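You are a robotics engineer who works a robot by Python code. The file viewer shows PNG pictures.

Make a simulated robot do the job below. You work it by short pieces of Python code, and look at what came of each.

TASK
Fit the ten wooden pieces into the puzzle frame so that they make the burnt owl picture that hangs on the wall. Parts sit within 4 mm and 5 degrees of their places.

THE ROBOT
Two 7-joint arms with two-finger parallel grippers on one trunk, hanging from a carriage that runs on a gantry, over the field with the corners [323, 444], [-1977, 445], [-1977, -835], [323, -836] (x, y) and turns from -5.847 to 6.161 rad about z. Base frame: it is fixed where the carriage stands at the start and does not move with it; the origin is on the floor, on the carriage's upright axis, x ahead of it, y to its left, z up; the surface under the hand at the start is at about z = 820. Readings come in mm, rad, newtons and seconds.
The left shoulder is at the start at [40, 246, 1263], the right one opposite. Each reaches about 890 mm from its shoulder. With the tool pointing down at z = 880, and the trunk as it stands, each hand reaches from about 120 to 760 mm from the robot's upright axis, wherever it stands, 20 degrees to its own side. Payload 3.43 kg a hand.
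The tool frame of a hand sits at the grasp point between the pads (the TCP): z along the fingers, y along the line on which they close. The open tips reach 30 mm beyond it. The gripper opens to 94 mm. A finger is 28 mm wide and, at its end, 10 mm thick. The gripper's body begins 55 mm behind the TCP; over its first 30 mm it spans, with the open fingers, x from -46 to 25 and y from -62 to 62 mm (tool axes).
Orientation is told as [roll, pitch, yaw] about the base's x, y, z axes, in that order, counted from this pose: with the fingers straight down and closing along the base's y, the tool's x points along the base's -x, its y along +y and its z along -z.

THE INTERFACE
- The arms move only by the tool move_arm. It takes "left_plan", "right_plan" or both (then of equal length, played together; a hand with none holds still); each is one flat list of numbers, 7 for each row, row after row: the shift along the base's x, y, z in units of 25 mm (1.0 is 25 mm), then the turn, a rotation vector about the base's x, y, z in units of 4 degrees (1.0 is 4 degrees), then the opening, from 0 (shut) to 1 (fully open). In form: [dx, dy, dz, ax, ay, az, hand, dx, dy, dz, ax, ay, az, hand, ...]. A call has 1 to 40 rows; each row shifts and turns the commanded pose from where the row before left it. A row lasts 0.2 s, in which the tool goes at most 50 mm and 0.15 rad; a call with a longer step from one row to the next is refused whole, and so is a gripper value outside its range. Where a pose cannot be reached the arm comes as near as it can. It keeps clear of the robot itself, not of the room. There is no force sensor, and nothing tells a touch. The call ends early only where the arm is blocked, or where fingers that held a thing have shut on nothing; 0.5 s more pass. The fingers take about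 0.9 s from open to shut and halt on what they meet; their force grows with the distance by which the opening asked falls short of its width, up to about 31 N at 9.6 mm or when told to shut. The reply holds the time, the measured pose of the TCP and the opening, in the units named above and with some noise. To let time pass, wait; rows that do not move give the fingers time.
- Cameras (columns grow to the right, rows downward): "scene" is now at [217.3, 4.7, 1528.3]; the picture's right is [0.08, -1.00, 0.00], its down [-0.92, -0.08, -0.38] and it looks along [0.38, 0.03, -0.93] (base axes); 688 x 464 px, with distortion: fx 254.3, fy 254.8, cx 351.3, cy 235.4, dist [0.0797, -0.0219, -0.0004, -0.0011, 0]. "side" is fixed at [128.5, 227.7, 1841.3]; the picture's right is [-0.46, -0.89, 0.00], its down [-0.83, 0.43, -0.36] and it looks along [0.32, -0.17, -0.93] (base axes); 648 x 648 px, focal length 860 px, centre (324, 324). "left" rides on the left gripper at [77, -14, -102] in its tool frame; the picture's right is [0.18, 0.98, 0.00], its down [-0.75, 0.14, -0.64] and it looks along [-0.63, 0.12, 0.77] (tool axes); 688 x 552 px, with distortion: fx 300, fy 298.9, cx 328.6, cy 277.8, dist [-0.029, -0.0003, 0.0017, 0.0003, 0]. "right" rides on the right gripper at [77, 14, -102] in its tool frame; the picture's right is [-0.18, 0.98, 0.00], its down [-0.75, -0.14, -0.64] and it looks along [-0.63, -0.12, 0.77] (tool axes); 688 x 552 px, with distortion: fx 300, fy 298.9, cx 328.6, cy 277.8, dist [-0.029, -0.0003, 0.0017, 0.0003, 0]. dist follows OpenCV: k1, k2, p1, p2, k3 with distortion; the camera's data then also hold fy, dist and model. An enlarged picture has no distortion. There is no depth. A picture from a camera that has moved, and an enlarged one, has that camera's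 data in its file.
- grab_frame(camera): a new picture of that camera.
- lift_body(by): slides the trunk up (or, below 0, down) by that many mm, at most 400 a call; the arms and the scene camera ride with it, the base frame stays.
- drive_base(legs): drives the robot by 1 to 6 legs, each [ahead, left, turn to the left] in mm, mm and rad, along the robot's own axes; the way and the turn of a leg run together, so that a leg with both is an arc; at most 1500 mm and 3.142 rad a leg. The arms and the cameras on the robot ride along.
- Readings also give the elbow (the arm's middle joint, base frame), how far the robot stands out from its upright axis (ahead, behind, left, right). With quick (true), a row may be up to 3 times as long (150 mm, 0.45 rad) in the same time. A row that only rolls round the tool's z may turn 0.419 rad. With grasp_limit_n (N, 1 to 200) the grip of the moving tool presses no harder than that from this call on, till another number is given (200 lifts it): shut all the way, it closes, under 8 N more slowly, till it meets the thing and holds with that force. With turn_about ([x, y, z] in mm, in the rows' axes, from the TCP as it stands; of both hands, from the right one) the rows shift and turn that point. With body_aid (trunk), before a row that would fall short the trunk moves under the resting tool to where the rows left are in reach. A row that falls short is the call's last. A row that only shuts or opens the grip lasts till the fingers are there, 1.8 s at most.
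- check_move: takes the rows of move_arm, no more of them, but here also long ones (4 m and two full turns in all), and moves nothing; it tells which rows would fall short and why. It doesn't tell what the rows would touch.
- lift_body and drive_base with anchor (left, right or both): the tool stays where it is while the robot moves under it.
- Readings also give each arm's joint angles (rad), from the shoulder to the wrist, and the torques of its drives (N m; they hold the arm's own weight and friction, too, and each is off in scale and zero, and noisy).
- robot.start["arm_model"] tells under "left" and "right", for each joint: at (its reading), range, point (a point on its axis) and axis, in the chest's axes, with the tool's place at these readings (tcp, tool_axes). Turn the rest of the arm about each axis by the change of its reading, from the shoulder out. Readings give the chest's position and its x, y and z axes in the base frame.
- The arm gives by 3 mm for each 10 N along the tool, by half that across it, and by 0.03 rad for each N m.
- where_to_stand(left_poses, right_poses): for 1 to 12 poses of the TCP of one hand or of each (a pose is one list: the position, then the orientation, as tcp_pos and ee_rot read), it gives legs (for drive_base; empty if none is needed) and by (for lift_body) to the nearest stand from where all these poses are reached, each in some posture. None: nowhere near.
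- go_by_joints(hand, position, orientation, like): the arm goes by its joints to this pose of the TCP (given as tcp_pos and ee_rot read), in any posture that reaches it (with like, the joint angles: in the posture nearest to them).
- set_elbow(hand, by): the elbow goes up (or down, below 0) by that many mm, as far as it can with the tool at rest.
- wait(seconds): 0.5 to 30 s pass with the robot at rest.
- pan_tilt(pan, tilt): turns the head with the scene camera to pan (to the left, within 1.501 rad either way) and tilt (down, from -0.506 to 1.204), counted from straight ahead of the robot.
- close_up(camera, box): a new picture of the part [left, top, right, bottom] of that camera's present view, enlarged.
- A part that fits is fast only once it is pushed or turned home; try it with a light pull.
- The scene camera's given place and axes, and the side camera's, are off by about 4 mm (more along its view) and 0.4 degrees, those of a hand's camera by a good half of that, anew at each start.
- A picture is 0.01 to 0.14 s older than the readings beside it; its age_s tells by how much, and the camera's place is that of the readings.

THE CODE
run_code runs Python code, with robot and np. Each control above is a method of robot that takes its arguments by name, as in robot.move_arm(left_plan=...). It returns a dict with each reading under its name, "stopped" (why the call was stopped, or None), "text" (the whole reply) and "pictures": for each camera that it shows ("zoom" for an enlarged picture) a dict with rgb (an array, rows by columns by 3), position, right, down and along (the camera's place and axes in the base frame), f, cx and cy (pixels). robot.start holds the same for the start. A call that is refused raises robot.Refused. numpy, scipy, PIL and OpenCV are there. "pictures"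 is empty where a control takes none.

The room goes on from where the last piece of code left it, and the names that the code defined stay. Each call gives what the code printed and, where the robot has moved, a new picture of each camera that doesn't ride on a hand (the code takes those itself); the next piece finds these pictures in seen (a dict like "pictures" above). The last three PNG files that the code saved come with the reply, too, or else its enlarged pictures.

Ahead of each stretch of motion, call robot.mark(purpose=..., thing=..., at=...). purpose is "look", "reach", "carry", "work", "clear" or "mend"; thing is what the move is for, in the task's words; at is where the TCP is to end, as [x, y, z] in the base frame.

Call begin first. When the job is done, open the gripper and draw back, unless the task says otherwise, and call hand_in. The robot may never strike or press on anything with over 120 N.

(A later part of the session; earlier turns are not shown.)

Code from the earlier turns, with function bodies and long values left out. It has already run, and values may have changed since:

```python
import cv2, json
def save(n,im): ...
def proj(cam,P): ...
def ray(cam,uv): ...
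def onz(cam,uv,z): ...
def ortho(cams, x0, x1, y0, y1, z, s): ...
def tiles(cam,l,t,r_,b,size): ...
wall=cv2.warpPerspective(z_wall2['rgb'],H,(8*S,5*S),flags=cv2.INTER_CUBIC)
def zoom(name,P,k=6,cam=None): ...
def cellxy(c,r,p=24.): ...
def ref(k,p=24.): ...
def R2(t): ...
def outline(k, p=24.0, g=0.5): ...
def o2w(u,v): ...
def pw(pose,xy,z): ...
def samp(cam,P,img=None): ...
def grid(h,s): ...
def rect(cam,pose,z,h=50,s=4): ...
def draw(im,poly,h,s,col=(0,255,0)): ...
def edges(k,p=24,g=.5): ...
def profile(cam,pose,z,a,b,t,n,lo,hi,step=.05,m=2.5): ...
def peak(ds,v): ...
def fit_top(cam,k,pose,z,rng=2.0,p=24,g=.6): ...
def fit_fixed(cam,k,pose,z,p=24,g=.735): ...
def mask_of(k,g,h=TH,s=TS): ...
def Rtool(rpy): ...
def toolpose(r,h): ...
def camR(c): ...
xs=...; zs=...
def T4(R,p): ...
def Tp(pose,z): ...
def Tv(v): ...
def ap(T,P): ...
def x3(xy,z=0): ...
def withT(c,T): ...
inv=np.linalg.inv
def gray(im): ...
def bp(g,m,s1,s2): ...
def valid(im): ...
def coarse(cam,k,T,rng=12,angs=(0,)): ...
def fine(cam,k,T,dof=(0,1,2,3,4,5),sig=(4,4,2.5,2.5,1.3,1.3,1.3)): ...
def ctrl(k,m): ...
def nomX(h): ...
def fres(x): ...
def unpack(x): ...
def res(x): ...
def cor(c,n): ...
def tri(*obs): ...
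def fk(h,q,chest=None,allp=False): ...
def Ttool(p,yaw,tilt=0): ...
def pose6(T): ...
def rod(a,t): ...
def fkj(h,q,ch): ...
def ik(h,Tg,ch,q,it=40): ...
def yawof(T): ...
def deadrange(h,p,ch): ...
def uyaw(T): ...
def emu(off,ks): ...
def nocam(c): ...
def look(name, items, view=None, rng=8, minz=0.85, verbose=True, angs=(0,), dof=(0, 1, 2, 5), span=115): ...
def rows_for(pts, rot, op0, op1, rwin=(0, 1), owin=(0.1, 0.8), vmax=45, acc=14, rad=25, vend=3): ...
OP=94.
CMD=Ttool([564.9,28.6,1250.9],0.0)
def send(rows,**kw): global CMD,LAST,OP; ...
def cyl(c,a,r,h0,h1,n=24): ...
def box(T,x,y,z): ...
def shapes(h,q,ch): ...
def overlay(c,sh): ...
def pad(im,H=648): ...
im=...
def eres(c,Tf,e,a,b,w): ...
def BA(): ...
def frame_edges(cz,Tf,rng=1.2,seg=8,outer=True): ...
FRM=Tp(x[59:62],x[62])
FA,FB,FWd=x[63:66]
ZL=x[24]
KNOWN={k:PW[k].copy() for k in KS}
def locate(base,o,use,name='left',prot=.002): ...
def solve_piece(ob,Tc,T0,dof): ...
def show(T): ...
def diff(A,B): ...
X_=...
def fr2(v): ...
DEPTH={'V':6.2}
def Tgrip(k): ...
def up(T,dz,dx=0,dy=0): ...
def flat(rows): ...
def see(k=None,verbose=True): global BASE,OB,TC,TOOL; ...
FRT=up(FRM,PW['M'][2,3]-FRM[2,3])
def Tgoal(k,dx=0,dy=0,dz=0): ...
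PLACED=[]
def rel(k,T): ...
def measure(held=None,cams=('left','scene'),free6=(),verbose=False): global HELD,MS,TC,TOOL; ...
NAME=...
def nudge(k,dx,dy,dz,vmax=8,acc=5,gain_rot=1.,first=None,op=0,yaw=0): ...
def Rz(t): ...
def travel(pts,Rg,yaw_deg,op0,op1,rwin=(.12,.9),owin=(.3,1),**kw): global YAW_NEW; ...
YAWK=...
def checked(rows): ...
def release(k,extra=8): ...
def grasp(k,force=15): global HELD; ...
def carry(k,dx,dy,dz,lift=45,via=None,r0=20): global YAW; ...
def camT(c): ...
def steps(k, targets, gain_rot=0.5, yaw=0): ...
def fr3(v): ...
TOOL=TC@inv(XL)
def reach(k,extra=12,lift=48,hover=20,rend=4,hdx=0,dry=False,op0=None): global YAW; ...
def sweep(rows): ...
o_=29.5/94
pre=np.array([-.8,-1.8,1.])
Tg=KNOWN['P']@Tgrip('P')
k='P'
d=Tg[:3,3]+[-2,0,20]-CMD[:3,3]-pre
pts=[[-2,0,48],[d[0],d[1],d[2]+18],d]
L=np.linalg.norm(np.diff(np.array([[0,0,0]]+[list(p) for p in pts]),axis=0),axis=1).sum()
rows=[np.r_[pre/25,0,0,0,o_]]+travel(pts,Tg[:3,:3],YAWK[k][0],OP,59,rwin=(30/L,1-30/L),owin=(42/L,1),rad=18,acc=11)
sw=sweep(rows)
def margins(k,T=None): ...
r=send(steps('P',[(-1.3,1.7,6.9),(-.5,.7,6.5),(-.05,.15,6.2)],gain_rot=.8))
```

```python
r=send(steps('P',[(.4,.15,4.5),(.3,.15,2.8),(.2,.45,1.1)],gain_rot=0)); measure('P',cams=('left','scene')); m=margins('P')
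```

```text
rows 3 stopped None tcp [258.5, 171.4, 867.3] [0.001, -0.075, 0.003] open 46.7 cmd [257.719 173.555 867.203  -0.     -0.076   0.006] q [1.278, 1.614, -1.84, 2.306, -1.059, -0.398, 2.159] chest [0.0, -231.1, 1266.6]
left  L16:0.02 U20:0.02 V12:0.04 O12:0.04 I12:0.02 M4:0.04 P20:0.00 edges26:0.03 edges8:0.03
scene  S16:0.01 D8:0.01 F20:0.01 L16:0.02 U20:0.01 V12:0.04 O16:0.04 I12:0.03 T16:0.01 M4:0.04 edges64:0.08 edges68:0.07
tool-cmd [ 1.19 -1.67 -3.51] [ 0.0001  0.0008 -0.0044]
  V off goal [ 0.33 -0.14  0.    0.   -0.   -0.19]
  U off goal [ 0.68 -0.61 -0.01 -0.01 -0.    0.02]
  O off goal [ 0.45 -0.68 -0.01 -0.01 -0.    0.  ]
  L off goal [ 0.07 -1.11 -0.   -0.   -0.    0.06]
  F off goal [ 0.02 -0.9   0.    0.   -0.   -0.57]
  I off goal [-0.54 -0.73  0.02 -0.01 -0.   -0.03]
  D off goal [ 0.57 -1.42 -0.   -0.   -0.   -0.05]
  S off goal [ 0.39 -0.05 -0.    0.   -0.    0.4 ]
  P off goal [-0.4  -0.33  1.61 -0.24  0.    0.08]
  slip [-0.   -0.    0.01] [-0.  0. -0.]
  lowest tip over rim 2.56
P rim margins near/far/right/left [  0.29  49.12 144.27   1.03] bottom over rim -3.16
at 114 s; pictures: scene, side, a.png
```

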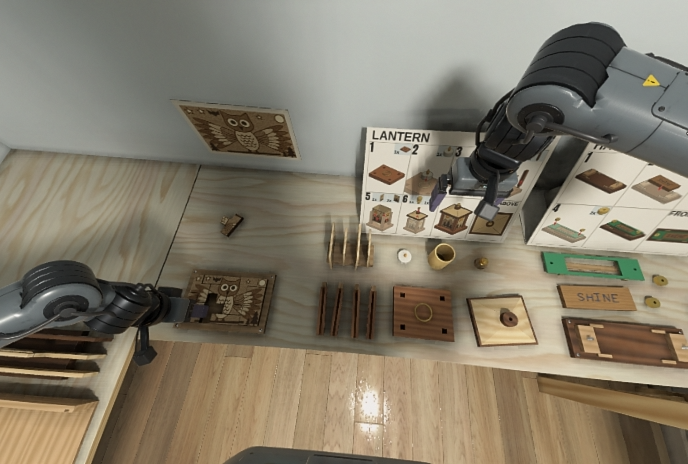

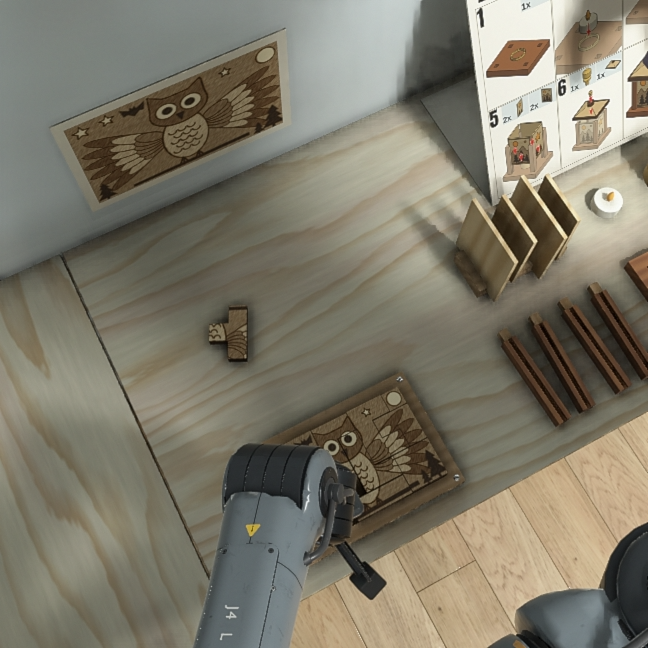

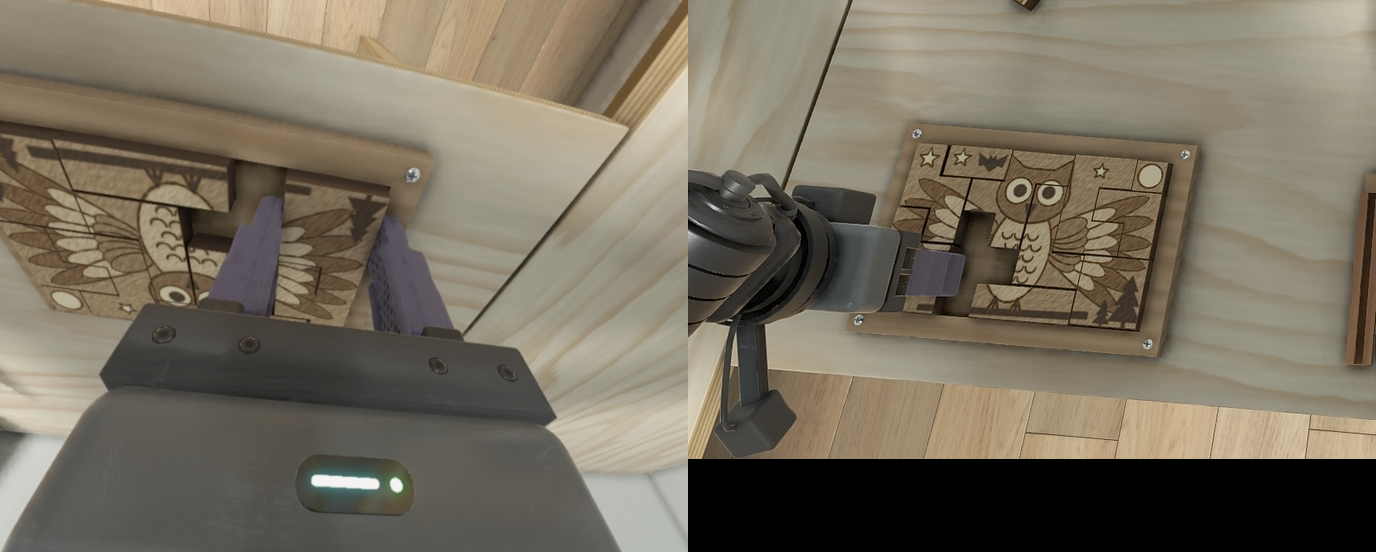

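```python
robot.mark(purpose='work',thing='tree and zigzag pieces, snug against the left rim of the puzzle frame',at=[272,178,867])
o_=54/94
rows=[np.r_[0,.3/25,-.8/25,0,0,0,0],np.r_[np.zeros(6),o_],np.r_[4/25,0,.6/25,0,0,0,o_],np.r_[6/25,0,.3/25,0,0,0,o_],np.r_[4/25,.8/25,0,0,0,0,o_],np.r_[0,1.6/25,0,0,0,0,o_],np.r_[0,1.3/25,0,0,0,0,o_]]
r=send(rows); PLACED.append('P'); measure(None,cams=('left','scene'),free6=['P'])
print('finger inner faces in frame',ap(inv(FRT)@TOOL,[[sx*13.8,-LAST['left_opening']/2,25] for sx in(-1,1)]).round(2))
```

```text
rows 7 stopped None tcp [271.7, 176.0, 868.0] [0.001, -0.075, 0.003] open 54.1 cmd [271.719 177.555 867.303  -0.     -0.076   0.006] q [1.283, 1.592, -1.82, 2.267, -1.072, -0.372, 2.155] chest [0.0, -231.1, 1266.6]
left  S16:0.02 L16:0.02 U20:0.02 V11:0.03 I12:0.02 P20:0.00 M4:0.03 edges26:0.06 edges9:0.04
scene  S14:0.02 D8:0.01 F20:0.01 L16:0.03 U20:0.02 V12:0.04 O16:0.02 I12:0.04 T16:0.02 M4:0.05 edges64:0.14 edges68:0.08
tool-cmd [ 1.06 -1.4  -3.01] [-0.0005 -0.     -0.0048]
  V off goal [ 0.34 -0.14  0.01  0.   -0.   -0.2 ]
  U off goal [ 0.69 -0.62 -0.   -0.   -0.01  0.01]
  O off goal [ 0.53 -0.65 -0.   -0.   -0.    0.01]
  L off goal [ 0.1  -1.11 -0.02  0.   -0.01  0.05]
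  F off goal [ 0.07 -0.91 -0.    0.   -0.   -0.57]
  I off goal [-0.52 -0.74  0.01 -0.01 -0.   -0.05]
  D off goal [ 0.59 -1.44 -0.   -0.   -0.   -0.05]
  S off goal [ 0.46  0.46  0.02  0.   -0.   -0.47]
  P off goal [-0.4   0.74 -0.05 -0.27  0.03 -0.12]
finger inner faces in frame [[ -5.52  48.87   0.95]
 [-33.04  48.84  -1.14]]
at 116 s; pictures: scene, side, a.png
```

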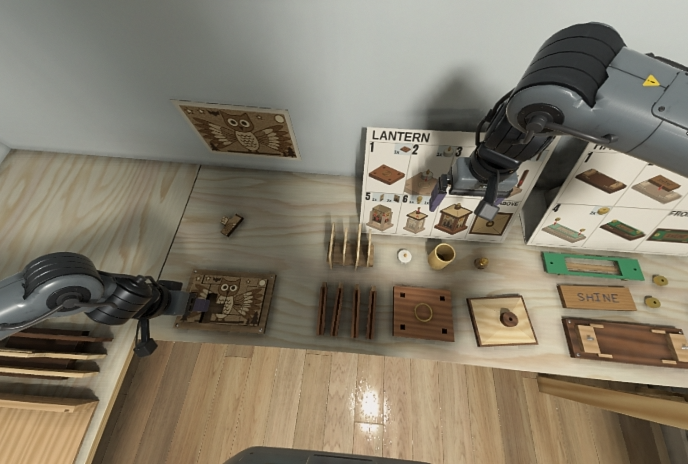

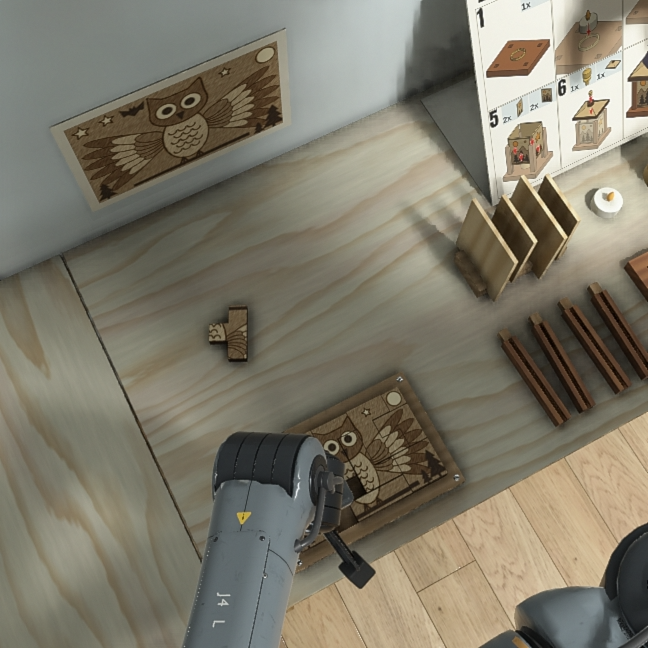

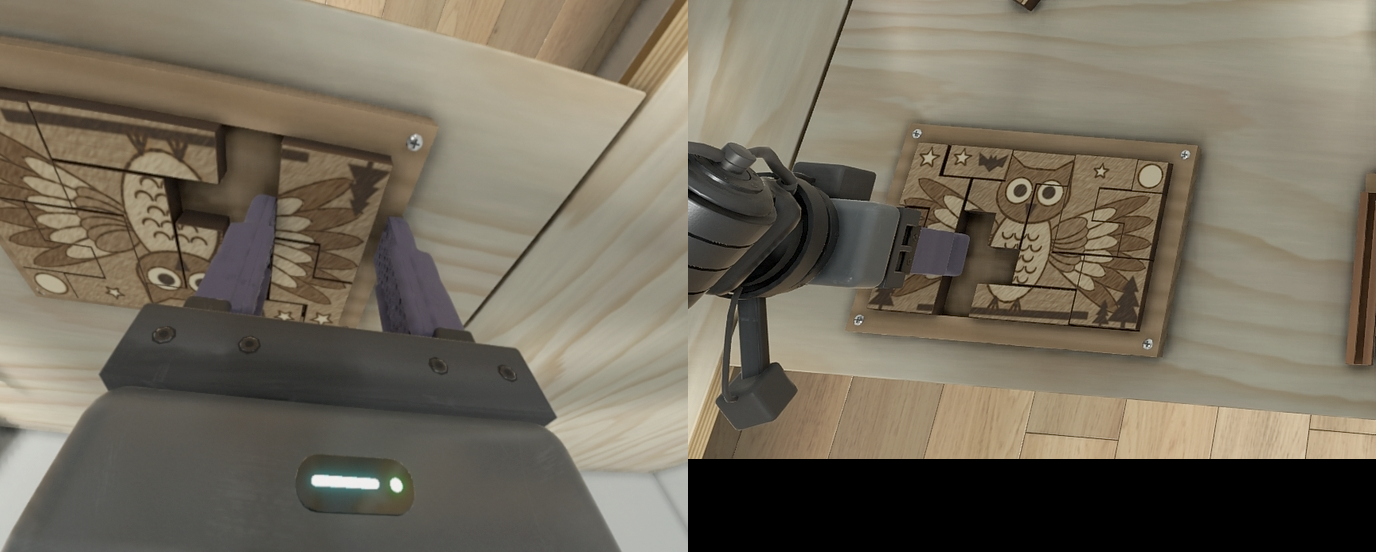

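```python
k='T'; DEPTH['T']=4.2
Tg=KNOWN[k]@Tgrip(k); pre=np.array([0,-2.2,.8]); d=Tg[:3,3]+[0,0,18]-CMD[:3,3]-pre
pts=[[0,-.8,48],[d[0],d[1],d[2]+18],d]; L=np.linalg.norm(np.diff(np.array([[0,0,0]]+[list(p) for p in pts]),axis=0),axis=1).sum()
rows=[np.r_[pre/25,0,0,0,o_]]+travel(pts,Tg[:3,:3],YAWK[k][0],OP,59,rwin=(30/L,1-10/L),owin=(42/L,1),rad=18,acc=11)
checked(rows); robot.mark(purpose='reach',thing=NAME[k],at=[float(v) for v in Tg[:3,3].round()])
r=send(rows); YAW=YAW_NEW; see('T'); measure(None,cams=('scene',)); save('b.png',BASE['rgb'])
```

```text
rows 12 stopped None tcp [515.3, 157.1, 874.1] [0.002, 0.0, -0.463] open 58.7 cmd [515.384 155.716 875.321  -0.      0.     -0.457] q [1.429, 0.918, -1.763, 1.419, -1.258, -0.04, 1.613] chest [-0.2, -231.5, 1267.2]
left V cc 0.01 0 [318.37  32.07 839.49] -0.2 0
left T cc 0.92 0.998 [513.59 150.74 831.91] 153.8 16
locate d [-0.6184 -0.758  -0.1603  0.0002 -0.     -0.0002] rms mm 0.001
tool-cmd [ 1.21  0.21 -4.3 ] [ 0.001  -0.0015 -0.0076]
T [512.74 150.33 831.52] deg [  0.     0.   153.81] moved [ 0. -0.  0.]
scene  S16:0.01 D8:0.01 F20:0.01 L16:0.01 U20:0.01 V12:0.02 O16:0.01 I12:0.01 P20:0.04 M4:0.05 edges65:0.05 edges69:0.05
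  V off goal [ 0.34 -0.13 -0.   -0.    0.   -0.18]
  U off goal [ 0.74 -0.61 -0.    0.    0.   -0.02]
  O off goal [ 0.58 -0.62 -0.   -0.    0.   -0.02]
  L off goal [ 0.13 -1.12 -0.    0.    0.    0.04]
  F off goal [ 0.11 -0.92  0.    0.    0.   -0.61]
  I off goal [-0.42 -0.63 -0.   -0.   -0.   -0.04]
  D off goal [ 0.63 -1.44 -0.   -0.    0.   -0.07]
  S off goal [ 0.53  0.52 -0.   -0.    0.   -0.47]
  P off goal [-0.37  0.8  -0.   -0.01  0.   -0.04]
at 119 s; pictures: scene, side, a.png, b.png
```

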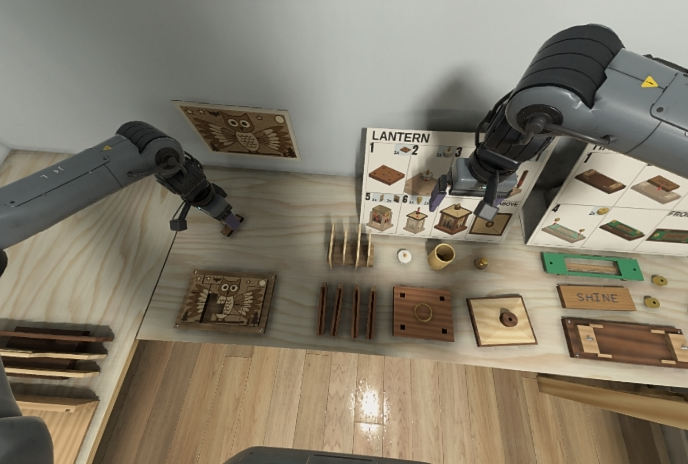

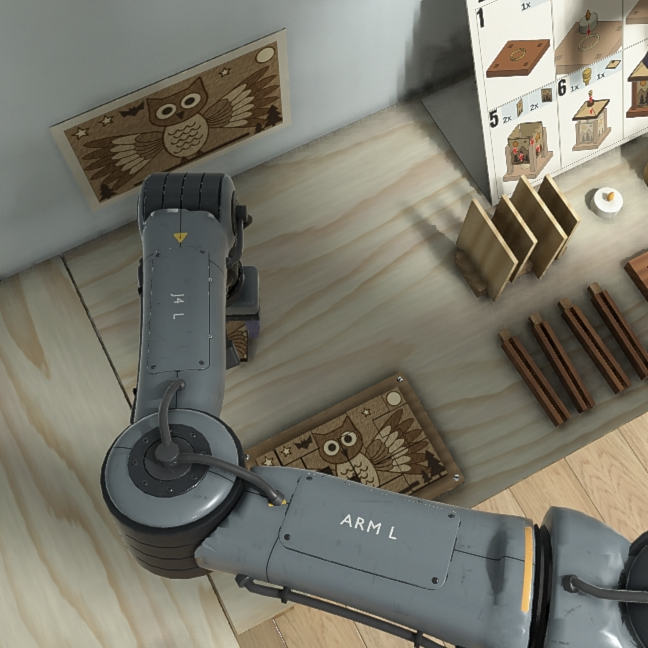

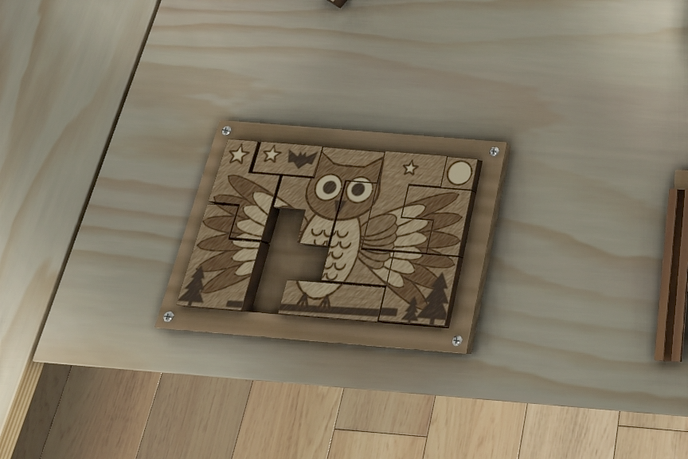

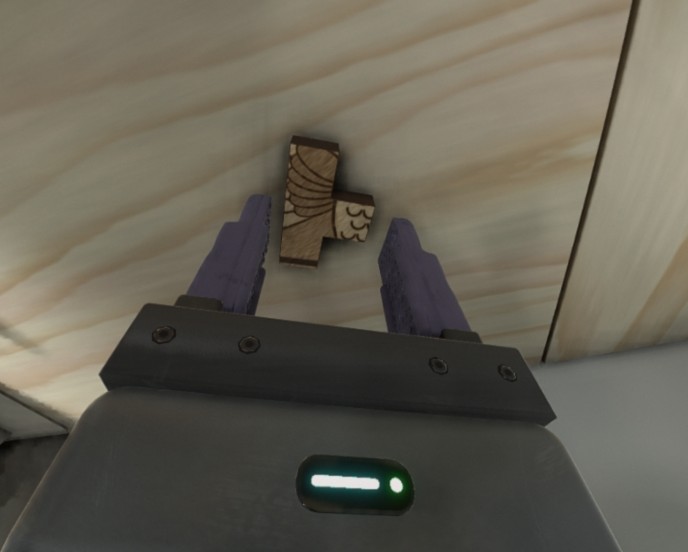

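```python
k='T'; Tg=KNOWN[k]@Tgrip(k); d,rv=diff(Tg,TOOL); d[2]-=.7
r=send(rows_for([d*[1,1,.5],d],rv*.6,OP,OP,vmax=10,acc=6,rad=5,rwin=(0,.6))); see(k,False)
dep=ZL-ap(TOOL,[[sx*14,sy*24,30] for sx in(-1,1) for sy in(-1,1)])[:,2]; print('depth',dep.round(2))
if 3.5<dep.mean()<4.9:
    r=send([np.zeros(7)],grasp_limit_n=14); see(k,False); HELD=inv(TOOL)@KNOWN[k]
    print(diff(inv(HELD),Tgrip(k)),show(solve_piece(OB[k],TC,KNOWN[k],range(6))))
    z3=zoom('left',ap(TOOL,[5,0,30]),3.5,withT(BASE,TC)); save('b.png',255*(z3['rgb']/255.)**.6)
```

```text
rows 3 stopped None tcp [514.1, 157.9, 858.8] [0.001, 0.0, -0.457] open 58.7 cmd [514.175 155.51  860.925  -0.001   0.001  -0.453] q [1.403, 0.909, -1.765, 1.403, -1.232, -0.049, 1.614] chest [-0.2, -231.5, 1267.2]
locate d [-1.2301  0.1086  0.0575 -0.     -0.0001 -0.0003] rms mm 0.002
tool-cmd [ 1.15 -0.01 -3.83] [ 0.0026 -0.0026 -0.0028]
T [512.74 150.33 831.52] deg [  0.    0.  153.8] moved [-0.  0.  0.]
depth [4.48 4.36 4.49 4.37]
rows 1 stopped None tcp [514.0, 157.7, 858.6] [0.001, 0.0, -0.457] open 46.8 cmd [514.175 155.51  860.925  -0.001   0.001  -0.453] q [1.403, 0.909, -1.765, 1.403, -1.232, -0.049, 1.614] chest [-0.2, -231.5, 1267.2]
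locate d [-0.9678  0.128   0.1581 -0.     -0.0006  0.0006] rms mm 0.004
tool-cmd [ 1.17  0.03 -3.99] [ 0.0025 -0.0026 -0.0038]
T [512.74 150.33 831.52] deg [  0.     0.   153.82] moved [0. 0. 0.]
(array([-0.04668208,  0.17268467, -0.38466078]), array([-0.00246276,  0.00071818,  0.00059384])) [512.74 150.33 831.52] deg [  0.01   0.   153.82]
at 121 s; pictures: scene, side, a.png, b.png
```

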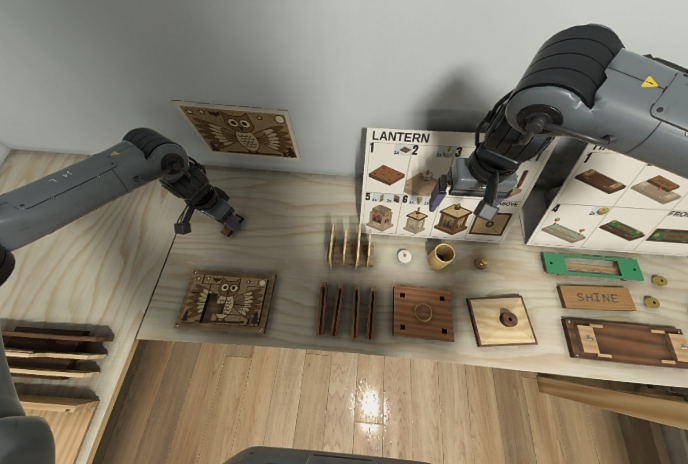

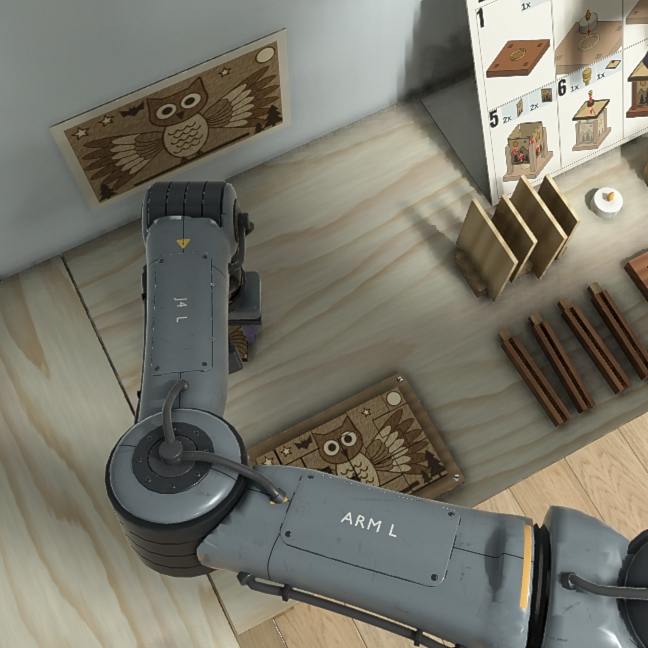

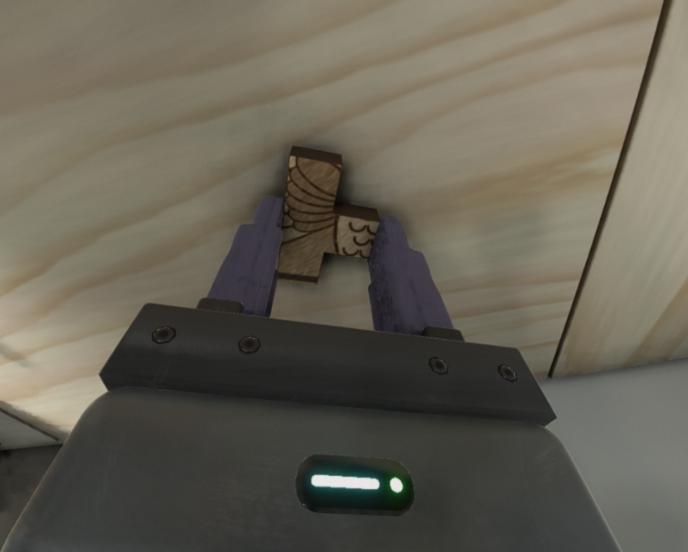

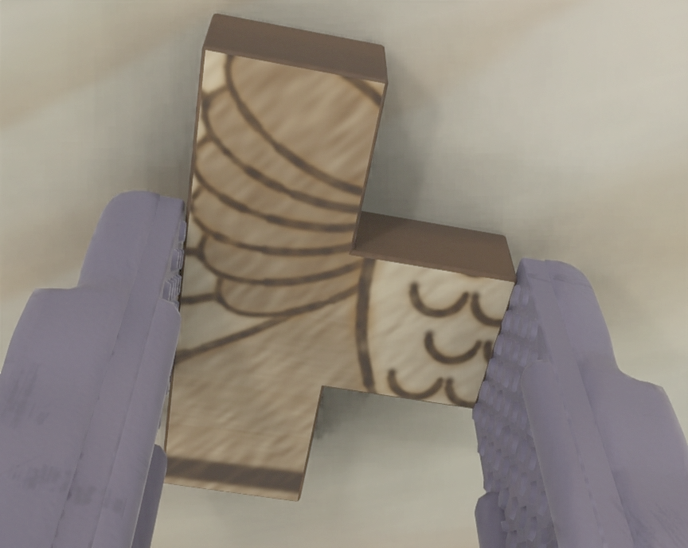

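```python
OFF=np.array([.8,-.7,-3.0])
r=carry('T',-.2,0,20,lift=50); measure('T',cams=('left','scene'))
def dense(poly,step=.5):
    return np.vstack([np.linspace(a,b,int(np.linalg.norm(b-a)/step),endpoint=False) for a,b in zip(poly,np.roll(poly,-1,0))])
def gaps(T,pr=True):
    A=ap(inv(FRT)@T,x3(dense(outline('T',24,.3),2),-14))[:,:2]; out={}
    for j in 'SPFLI':
        B=ap(inv(FRT)@KNOWN[j],x3(outline(j,24,.3)))[:,:2].astype(np.float32)
        out[j]=round(min(-cv2.pointPolygonTest(B,(float(p[0]),float(p[1])),True) for p in A),2)
    out['rim']=round(float(A[:,0].min()+FA),2)
    if pr: print(out)
    return out
gaps(KNOWN['T'])
for x_,y_,a_ in [(-.2,0,0),(-.2,0,-.3),(-.2,0,.3)]: gaps(Tgoal('T',x_,y_,0)@Tp([0,0,np.radians(a_)],0))
```

```text
rows 23 stopped None tcp [268.6, 126.4, 886.0] [0.005, 0.001, 3.14] open 46.8 cmd [268.955 125.111 887.894   0.002  -0.001  -3.141] q [1.459, 1.436, -1.929, 2.349, -1.232, -0.332, -0.712] chest [-0.1, -230.7, 1267.3]
left  S16:0.00 D8:0.05 F20:0.05 L13:0.01 U20:0.02 V12:0.04 O16:0.03 P13:0.02 M4:0.05 T16:0.00 edges22:0.10 edges38:0.10
scene  D8:0.06 F18:0.07 L16:0.01 U20:0.02 V12:0.07 O16:0.03 I12:0.01 M4:0.05 edges61:0.07 edges61:0.07
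tool-cmd [ 0.62 -0.15 -4.59] [-0.0003  0.0003 -0.0012]
  V off goal [ 0.35 -0.13  0.01  0.   -0.   -0.16]
  U off goal [ 0.64 -0.59  0.    0.    0.01  0.03]
  O off goal [ 0.43 -0.62  0.02  0.    0.    0.02]
  L off goal [ 0.02 -1.11  0.01  0.    0.    0.06]
  F off goal [-0.08 -0.89  0.01  0.    0.01 -0.55]
  I off goal [-0.55 -0.64 -0.   -0.   -0.   -0.03]
  D off goal [ 0.57 -1.44  0.01 -0.   -0.    0.  ]
  S off goal [ 0.32  0.43 -0.    0.   -0.   -0.44]
  P off goal [-0.66  0.66 -0.   -0.   -0.    0.01]
  T off goal [-0.35  0.54 18.45 -0.02  0.02 -0.06]
  slip [ 0.03  0.   -0.03] [-0. -0. -0.]
  lowest tip over rim 23.06
{'S': 0.63, 'P': 0.67, 'F': 0.81, 'L': 2.24, 'I': 0.75, 'rim': 0.36}
{'S': 1.13, 'P': 1.25, 'F': 0.62, 'L': 1.71, 'I': 0.93, 'rim': 0.52}
{'S': 1.31, 'P': 1.07, 'F': 0.77, 'L': 1.65, 'I': 0.79, 'rim': 0.49}
{'S': 0.94, 'P': 1.21, 'F': 0.46, 'L': 1.68, 'I': 0.97, 'rim': 0.43}
at 126 s; pictures: scene, side, a.png
```

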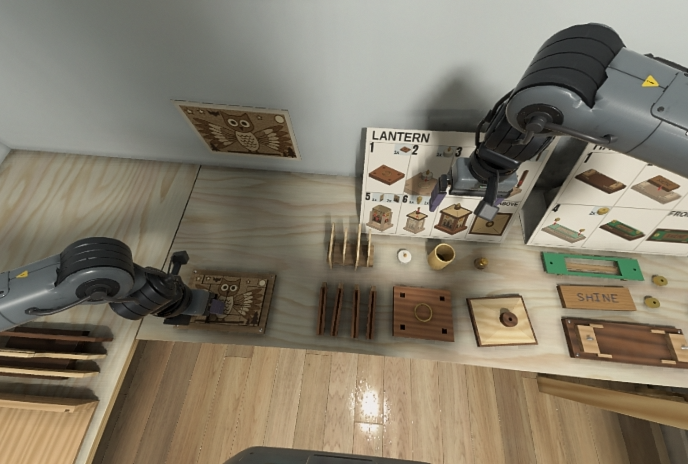

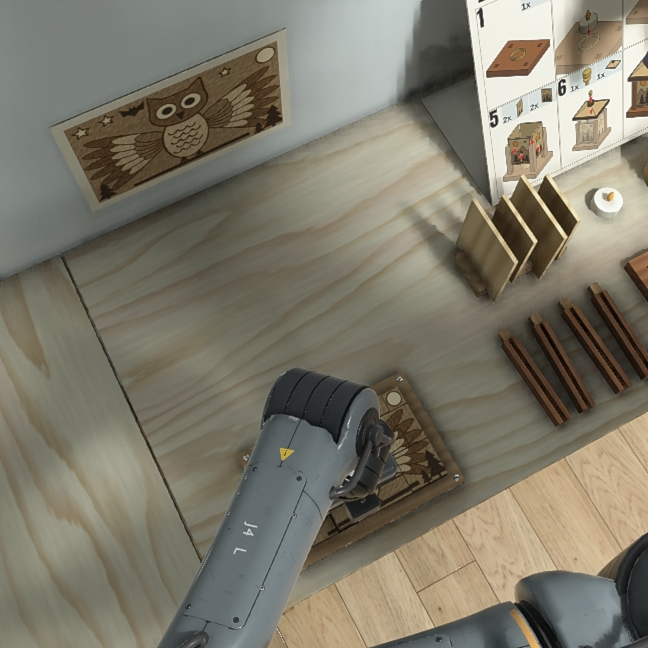

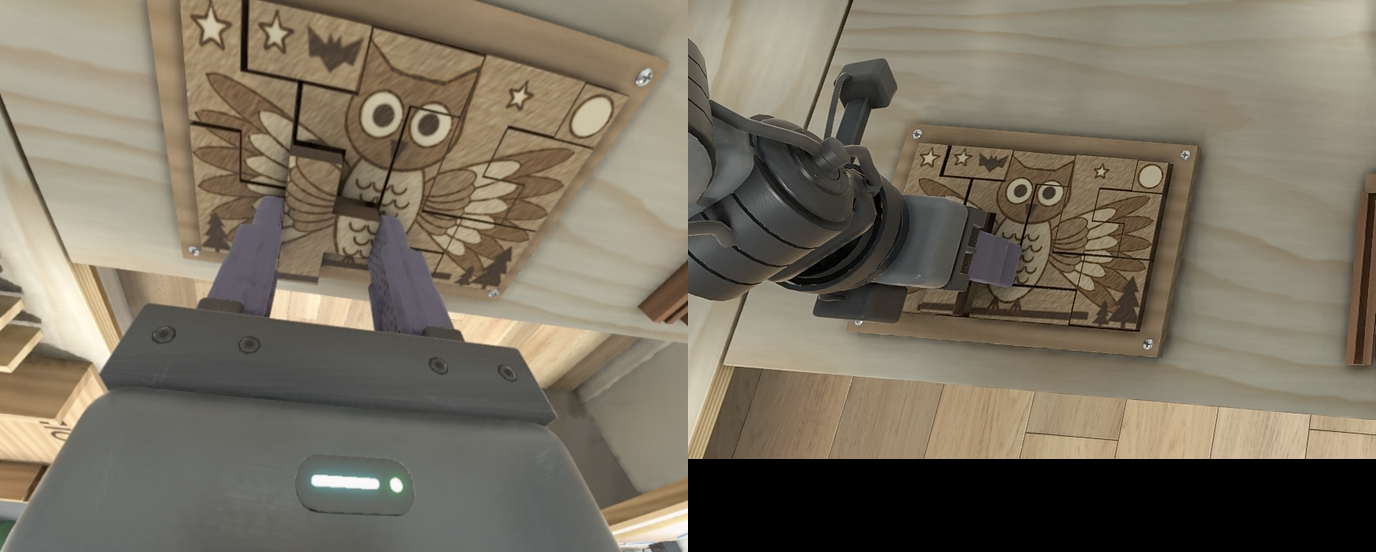

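```python
r=send(steps('T',[(-.35,.3,16.6),(-.35,.2,14.9)],gain_rot=0)); measure('T',cams=('left',)); g=gaps(KNOWN['T']); e=rel('T',KNOWN['T'])
if min(g[j] for j in 'SPFLI')>.4:
    r=send(steps('T',[(e[0],e[1],13.6),(e[0],e[1],12),(e[0]*.7,e[1]*.7,9.7),(e[0]*.4,e[1]*.5,7.3)],gain_rot=0)); measure('T',cams=('left','scene')); g=gaps(KNOWN['T'])
```

```text
rows 2 stopped None tcp [267.8, 125.3, 882.8] [0.001, 0.001, -3.142] open 46.8 cmd [268.958 124.767 884.349   0.002  -0.001  -3.141] q [1.45, 1.429, -1.932, 2.344, -1.223, -0.34, -0.712] chest [-0.2, -230.7, 1267.3]
left  S16:0.00 D8:0.00 F20:0.03 L13:0.01 U20:0.03 V12:0.01 O16:0.01 P13:0.03 M4:0.06 T16:0.00 edges22:0.06 edges39:0.07
tool-cmd [ 0.53 -0.34 -4.02] [-0.0005 -0.0009  0.0006]
  V off goal [ 0.27 -0.15 -0.    0.   -0.   -0.13]
  U off goal [ 0.51 -0.54  0.01 -0.    0.    0.06]
  O off goal [ 0.26 -0.64  0.    0.    0.    0.06]
  L off goal [-0.09 -1.06  0.   -0.    0.    0.11]
  F off goal [-0.25 -0.77  0.01 -0.    0.   -0.48]
  I off goal [-0.55 -0.64  0.    0.   -0.   -0.03]
  D off goal [ 0.44 -1.36 -0.    0.    0.    0.05]
  S off goal [ 0.12  0.52 -0.    0.    0.   -0.4 ]
  P off goal [-0.82  0.7  -0.01 -0.   -0.    0.05]
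  T off goal [-0.42  0.   15.47 -0.03 -0.05  0.04]
  slip [0. 0. 0.] [0. 0. 0.]
  lowest tip over rim 20.09
{'S': 1.2, 'P': 1.31, 'F': 0.64, 'L': 1.68, 'I': 0.73, 'rim': 0.31}
rows 4 stopped None tcp [267.9, 125.5, 874.1] [0.003, 0.001, -3.142] open 46.8 cmd [269.208 124.765 876.183   0.002  -0.001  -3.141] q [1.429, 1.421, -1.941, 2.325, -1.196, -0.356, -0.73] chest [-0.1, -230.7, 1267.3]
left  S16:0.01 D8:0.04 F20:0.05 L13:0.02 U20:0.02 V12:0.04 O16:0.05 P12:0.02 M4:0.04 T16:0.00 edges20:0.08 edges40:0.08
scene  S9:0.03 D8:0.09 F18:0.05 L14:0.01 U20:0.01 V12:0.05 O16:0.04 I12:0.02 M4:0.05 edges58:0.08 edges58:0.09
tool-cmd [ 0.47 -0.26 -4.83] [-0.0001  0.0004 -0.0011]
  V off goal [ 0.32 -0.14  0.02  0.   -0.   -0.19]
  U off goal [ 0.65 -0.6   0.    0.    0.   -0.  ]
  O off goal [ 0.43 -0.6   0.02  0.   -0.   -0.01]
  L off goal [ 0.04 -1.1  -0.    0.    0.    0.03]
  F off goal [-0.04 -0.9  -0.    0.    0.01 -0.57]
  I off goal [-0.54 -0.64 -0.   -0.   -0.   -0.04]
  D off goal [ 0.63 -1.46 -0.   -0.   -0.   -0.03]
  S off goal [ 0.37  0.44  0.01  0.   -0.   -0.47]
  P off goal [-0.61  0.7  -0.   -0.   -0.   -0.03]
  T off goal [-0.25  0.09  6.49 -0.01  0.03 -0.06]
  slip [ 0. -0. -0.] [-0. -0. -0.]
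  lowest tip over rim 11.1
{'S': 1.09, 'P': 1.19, 'F': 0.73, 'L': 1.78, 'I': 0.85, 'rim': 0.46}
at 128 s; pictures: scene, side, a.png
```

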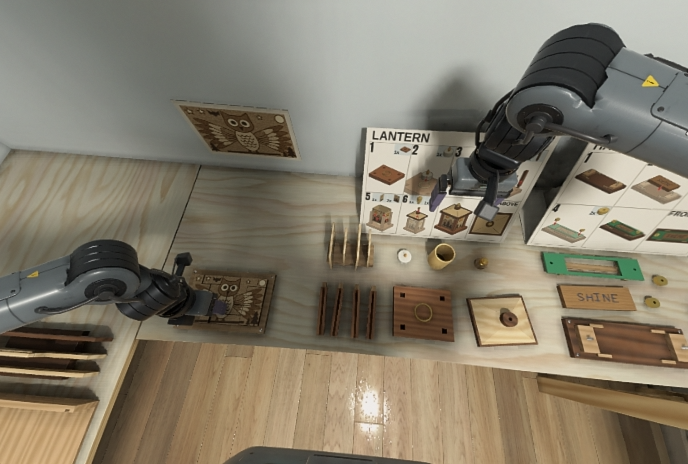

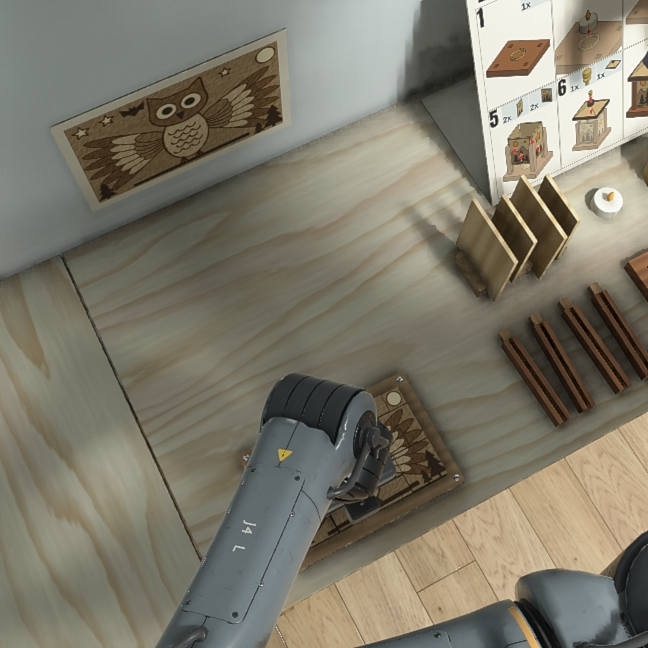

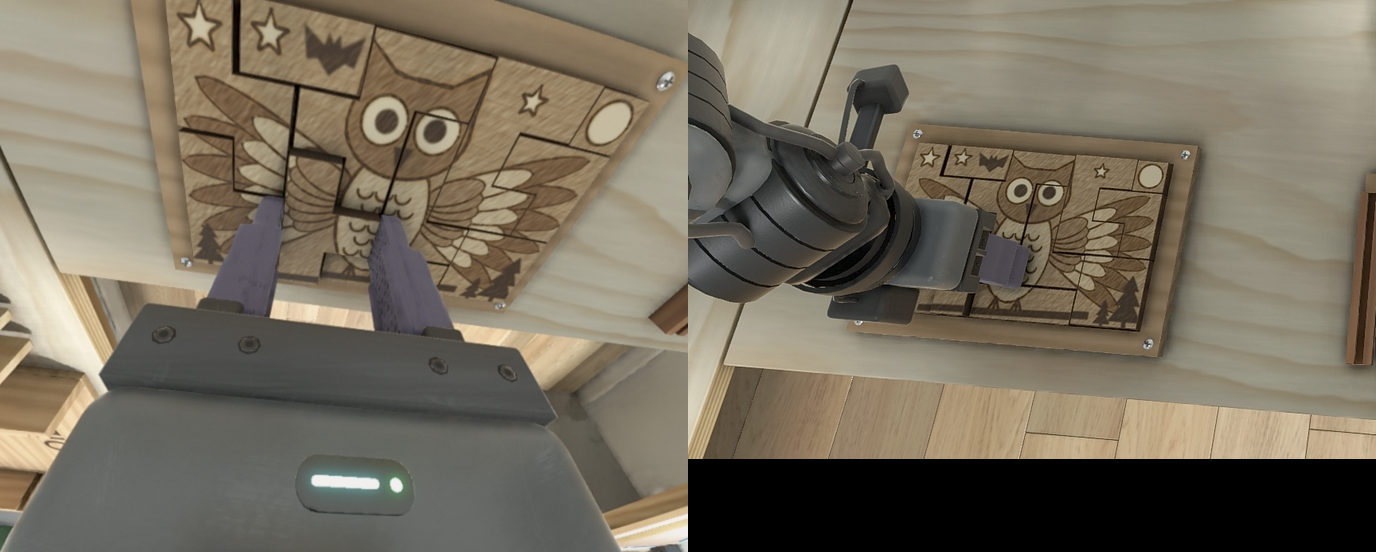

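```python
r=send(steps('T',[(.2,.1,5.1)],gain_rot=0)); measure('T',cams=('left','scene')); g=gaps(KNOWN['T']); e=rel('T',KNOWN['T'])
if g['rim']>.45 and e[2]>4.75:
    release('T',6); measure(None,cams=('left','scene'),free6=['T'])
```

```text
rows 1 stopped None tcp [268.1, 124.2, 872.5] [0.003, 0.001, -3.142] open 46.8 cmd [269.655 124.777 874.795   0.002  -0.001  -3.141] q [1.428, 1.417, -1.943, 2.325, -1.192, -0.36, -0.726] chest [-0.1, -230.7, 1267.3]
left  S16:0.01 D8:0.04 F20:0.05 L12:0.02 U20:0.02 V12:0.04 O16:0.04 P12:0.01 M4:0.05 T16:0.00 edges24:0.06 edges39:0.09
scene  S9:0.03 D8:0.09 F18:0.05 L14:0.02 U20:0.02 V12:0.05 O16:0.04 I12:0.02 M4:0.05 edges58:0.08 edges62:0.10
tool-cmd [ 0.12 -1.28 -4.4 ] [-0.    -0.    -0.001]
  V off goal [ 0.33 -0.13  0.01  0.   -0.   -0.18]
  U off goal [ 0.64 -0.61  0.01  0.    0.01  0.01]
  O off goal [ 0.43 -0.6   0.01  0.    0.    0.  ]
  L off goal [ 0.04 -1.11 -0.    0.    0.    0.03]
  F off goal [-0.04 -0.9   0.    0.    0.01 -0.57]
  I off goal [-0.55 -0.64 -0.   -0.   -0.   -0.04]
  D off goal [ 0.63 -1.47  0.   -0.   -0.   -0.03]
  S off goal [ 0.38  0.44  0.01  0.   -0.   -0.47]
  P off goal [-0.61  0.7  -0.   -0.   -0.   -0.02]
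  T off goal [-0.14 -0.92  5.53 -0.   -0.   -0.05]
  slip [-0. -0.  0.] [0. 0. 0.]
  lowest tip over rim 10.16
{'S': 2.1, 'P': 2.2, 'F': 0.18, 'L': 0.78, 'I': 0.34, 'rim': 0.58}
rows 1 stopped None tcp [268.7, 125.0, 872.6] [0.003, 0.001, -3.142] open 55.4 cmd [269.655 124.777 874.795   0.002  -0.001  -3.141] q [1.426, 1.417, -1.941, 2.323, -1.192, -0.358, -0.73] chest [-0.1, -230.7, 1267.3]
left  S16:0.01 D8:0.04 F20:0.05 L11:0.02 U20:0.02 V12:0.04 O15:0.05 I5:0.05 T16:0.00 P10:0.02 M4:0.04 edges23:0.06 edges42:0.10
scene  S9:0.02 D8:0.09 F18:0.05 L14:0.02 U20:0.01 V12:0.06 O16:0.04 I12:0.03 M4:0.05 edges60:0.06 edges63:0.09
tool-cmd [ 0.61 -0.7  -4.62] [-0.0003 -0.0004 -0.0008]
  V off goal [ 0.34 -0.14  0.01  0.   -0.   -0.19]
  U off goal [ 0.65 -0.61  0.01  0.    0.    0.01]
  O off goal [ 0.43 -0.62  0.01  0.   -0.   -0.01]
  L off goal [ 0.04 -1.11 -0.01  0.    0.    0.04]
  F off goal [ 0.13 -0.94 -0.01  0.    0.01 -0.48]
  I off goal [-0.56 -0.7   0.02 -0.    0.   -0.01]
  D off goal [ 0.62 -1.46 -0.   -0.   -0.   -0.02]
  S off goal [ 0.38  0.44  0.01  0.   -0.   -0.47]
  P off goal [-0.6   0.7  -0.   -0.   -0.   -0.04]
  T off goal [ 0.48 -0.65  0.03  0.12 -0.02 -0.55]
at 129 s; pictures: scene, side, a.png
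```

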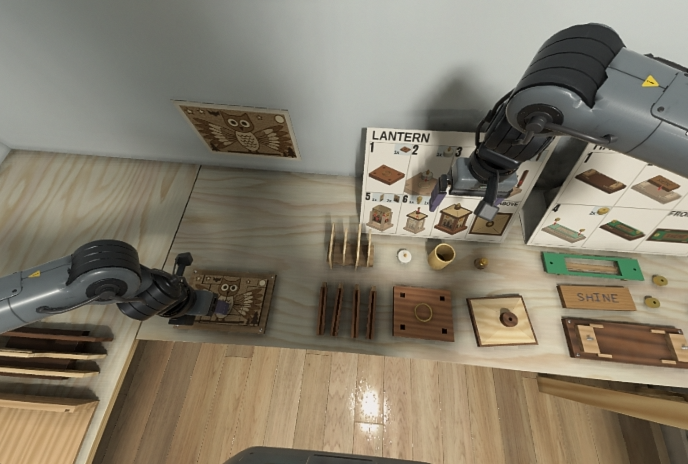

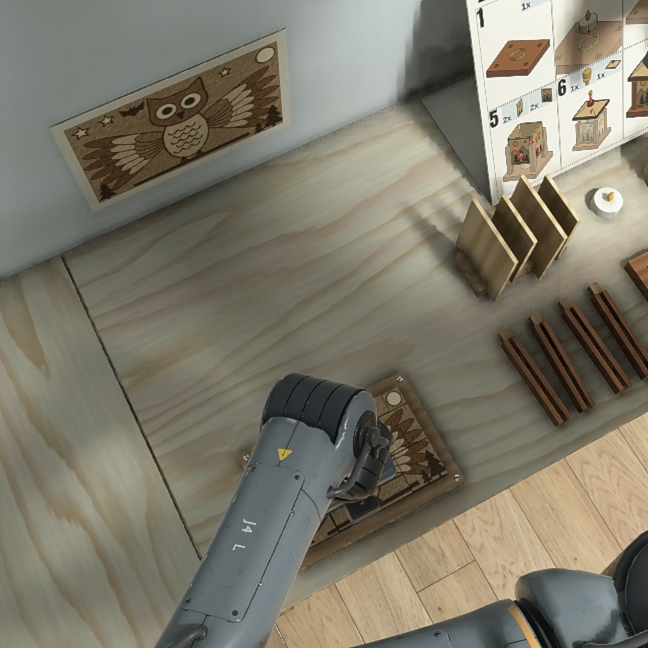

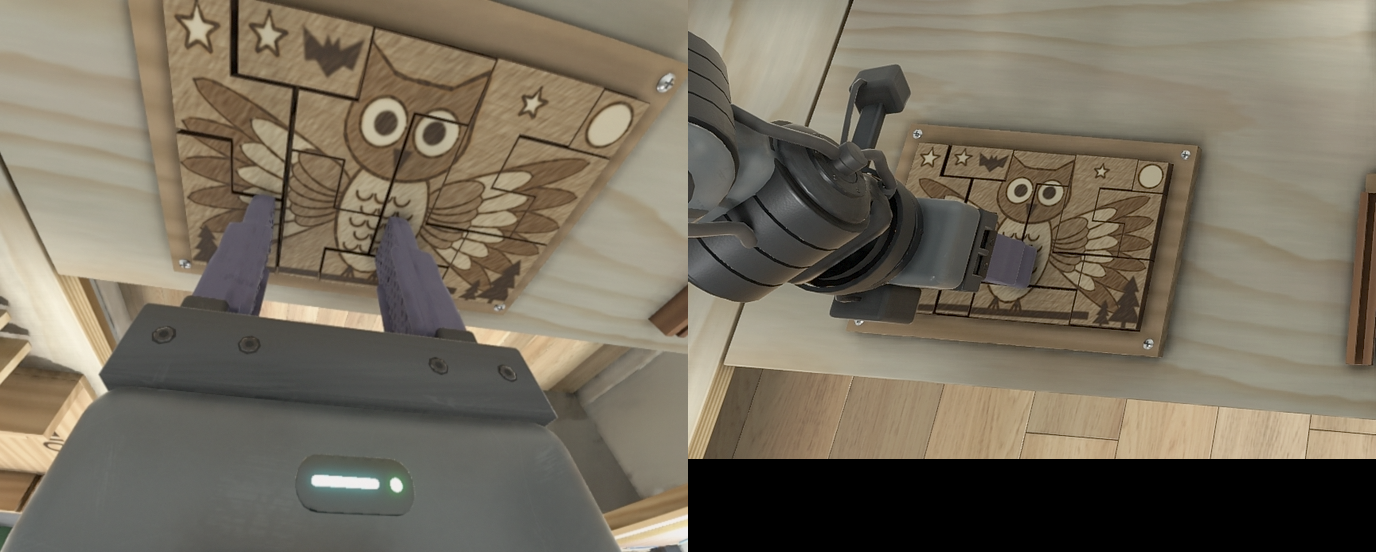

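```python
d=np.array([380,310,1030])-CMD[:3,3]
rows=rows_for([[0,0,80],d],np.zeros(3),OP,94,owin=(.12,1),rad=40,acc=11); checked(rows)
robot.mark(purpose='clear',thing='finished owl puzzle',at=[380,310,1030])
r=send(rows)
measure(None,cams=('side','scene'),free6=list(PLACED))
zs=zoom('scene',[294,100,839],4.2,withT(MS['scene']['base'],MS['scene']['T']))
xs=60-(np.arange(420)+.5)/3.5; ys=96-(np.arange(672)+.5)/3.5; X_,Y_=np.meshgrid(xs,ys,indexing='ij')
im=samp(withT(zs,MS['scene']['T']),ap(FRT,np.stack([X_,Y_,0*X_],-1)))
save('b.png',np.hstack([cv2.resize(wall,(672,420),interpolation=cv2.INTER_AREA),(im*1.35).clip(0,255)]))
```

```text
Traceback (most recent call last):
  File "code76", line 3, in <module>
    rows=rows_for([[0,0,80],d],np.zeros(3),OP,94,owin=(.12,1),rad=40,acc=11); checked(rows)
                                                                              ~~~~~~~^^^^^^
  File "code32", line 17, in checked
    ck=robot.check_move(left_plan=flat(rows)); assert 'every row' in ck['text'],ck['text']
                                                      ^^^^^^^^^^^^^^^^^^^^^^^^^
AssertionError: left hand would fall short: row 6, 7, 8, 9, 10 (row 6: joint 3, 5 at its end (1 is at the shoulder); short by 43.0 mm and 0.0 rad; another posture of the arm reaches the last pose; with body_aid the robot looks for a place from which the rows are in reach)
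at 129 s; pictures: scene, side
```

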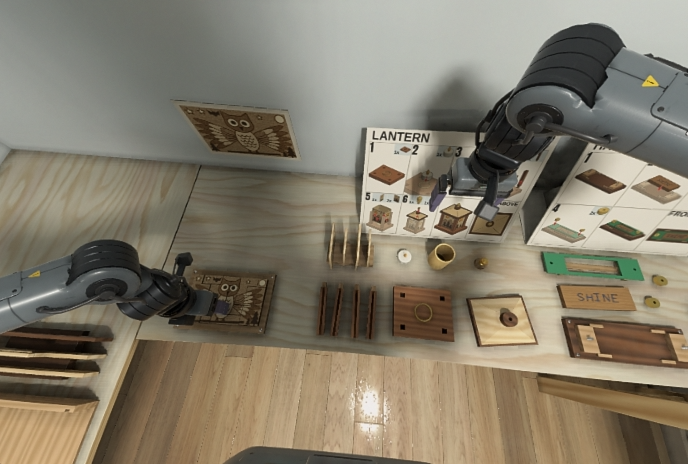

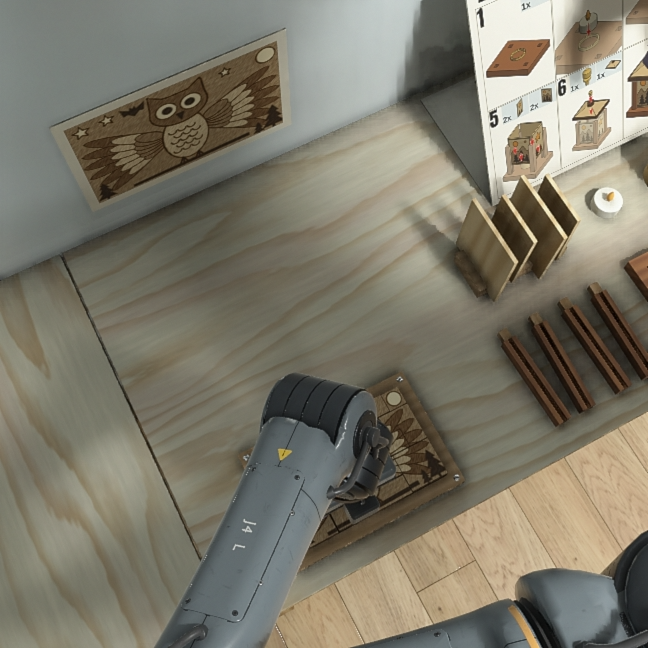

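```python
for tgt in ([400,290,990],[400,290,970],[390,290,950],[400,200,980]):
    d=np.array(tgt)-CMD[:3,3]
    rows=rows_for([[0,0,55],d],np.zeros(3),OP,94,owin=(.12,1),rad=27,acc=11)
    ck=robot.check_move(left_plan=flat(rows))['text']; print(tgt,ck)
    if 'every row' in ck: break
assert 'every row' in ck
robot.mark(purpose='clear',thing='finished owl puzzle',at=tgt)
r=send(rows)
measure(None,cams=('side','scene'),free6=list(PLACED))
zs=zoom('scene',[294,100,839],4.2,withT(MS['scene']['base'],MS['scene']['T']))
xs=60-(np.arange(420)+.5)/3.5; ys=96-(np.arange(672)+.5)/3.5; X_,Y_=np.meshgrid(xs,ys,indexing='ij')
im=samp(withT(zs,MS['scene']['T']),ap(FRT,np.stack([X_,Y_,0*X_],-1)))
save('b.png',np.hstack([cv2.resize(wall,(672,420),interpolation=cv2.INTER_AREA),(im*1.35).clip(0,255)]))
```

```text
[400, 290, 990] every row is in reach
rows 10 stopped None tcp [401.9, 292.1, 989.5] [0.007, -0.003, 3.139] open 93.9 cmd [400.    290.    990.      0.002  -0.001  -3.141] q [1.934, 1.407, -2.023, 1.728, -1.471, 0.051, -1.262] chest [-0.1, -230.7, 1267.4]
side  S16:0.02 D8:0.05 F20:0.03 L16:0.03 U20:0.01 V12:0.04 O16:0.03 I12:0.01 T16:0.02 P20:0.04 M4:0.05 edges41:0.04 edges33:0.07
scene  S16:0.01 D8:0.04 F20:0.03 L16:0.02 U20:0.01 V12:0.04 O16:0.03 I12:0.01 T16:0.03 P20:0.04 M4:0.03 edges71:0.09 edges74:0.08
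  V off goal [ 0.33 -0.16  0.09 -0.    0.1  -0.18]
  U off goal [ 0.68 -0.64  0.04  0.05  0.06 -0.01]
  O off goal [ 0.46 -0.62  0.01 -0.01  0.03 -0.02]
  L off goal [ 0.09 -1.13  0.08  0.09  0.06  0.03]
  F off goal [ 0.2  -0.96  0.    0.08  0.04 -0.5 ]
  I off goal [-0.51 -0.75  0.31 -0.07  0.04 -0.04]
  D off goal [ 0.59 -1.55  0.24 -0.11  0.01 -0.05]
  S off goal [ 0.43  0.35  0.3  -0.02  0.1  -0.47]
  P off goal [-0.46  0.64  0.28 -0.14  0.07  0.02]
  T off goal [ 0.53 -0.69  0.35  0.01  0.08 -0.53]
at 132 s; pictures: scene, side, a.png, b.png
```

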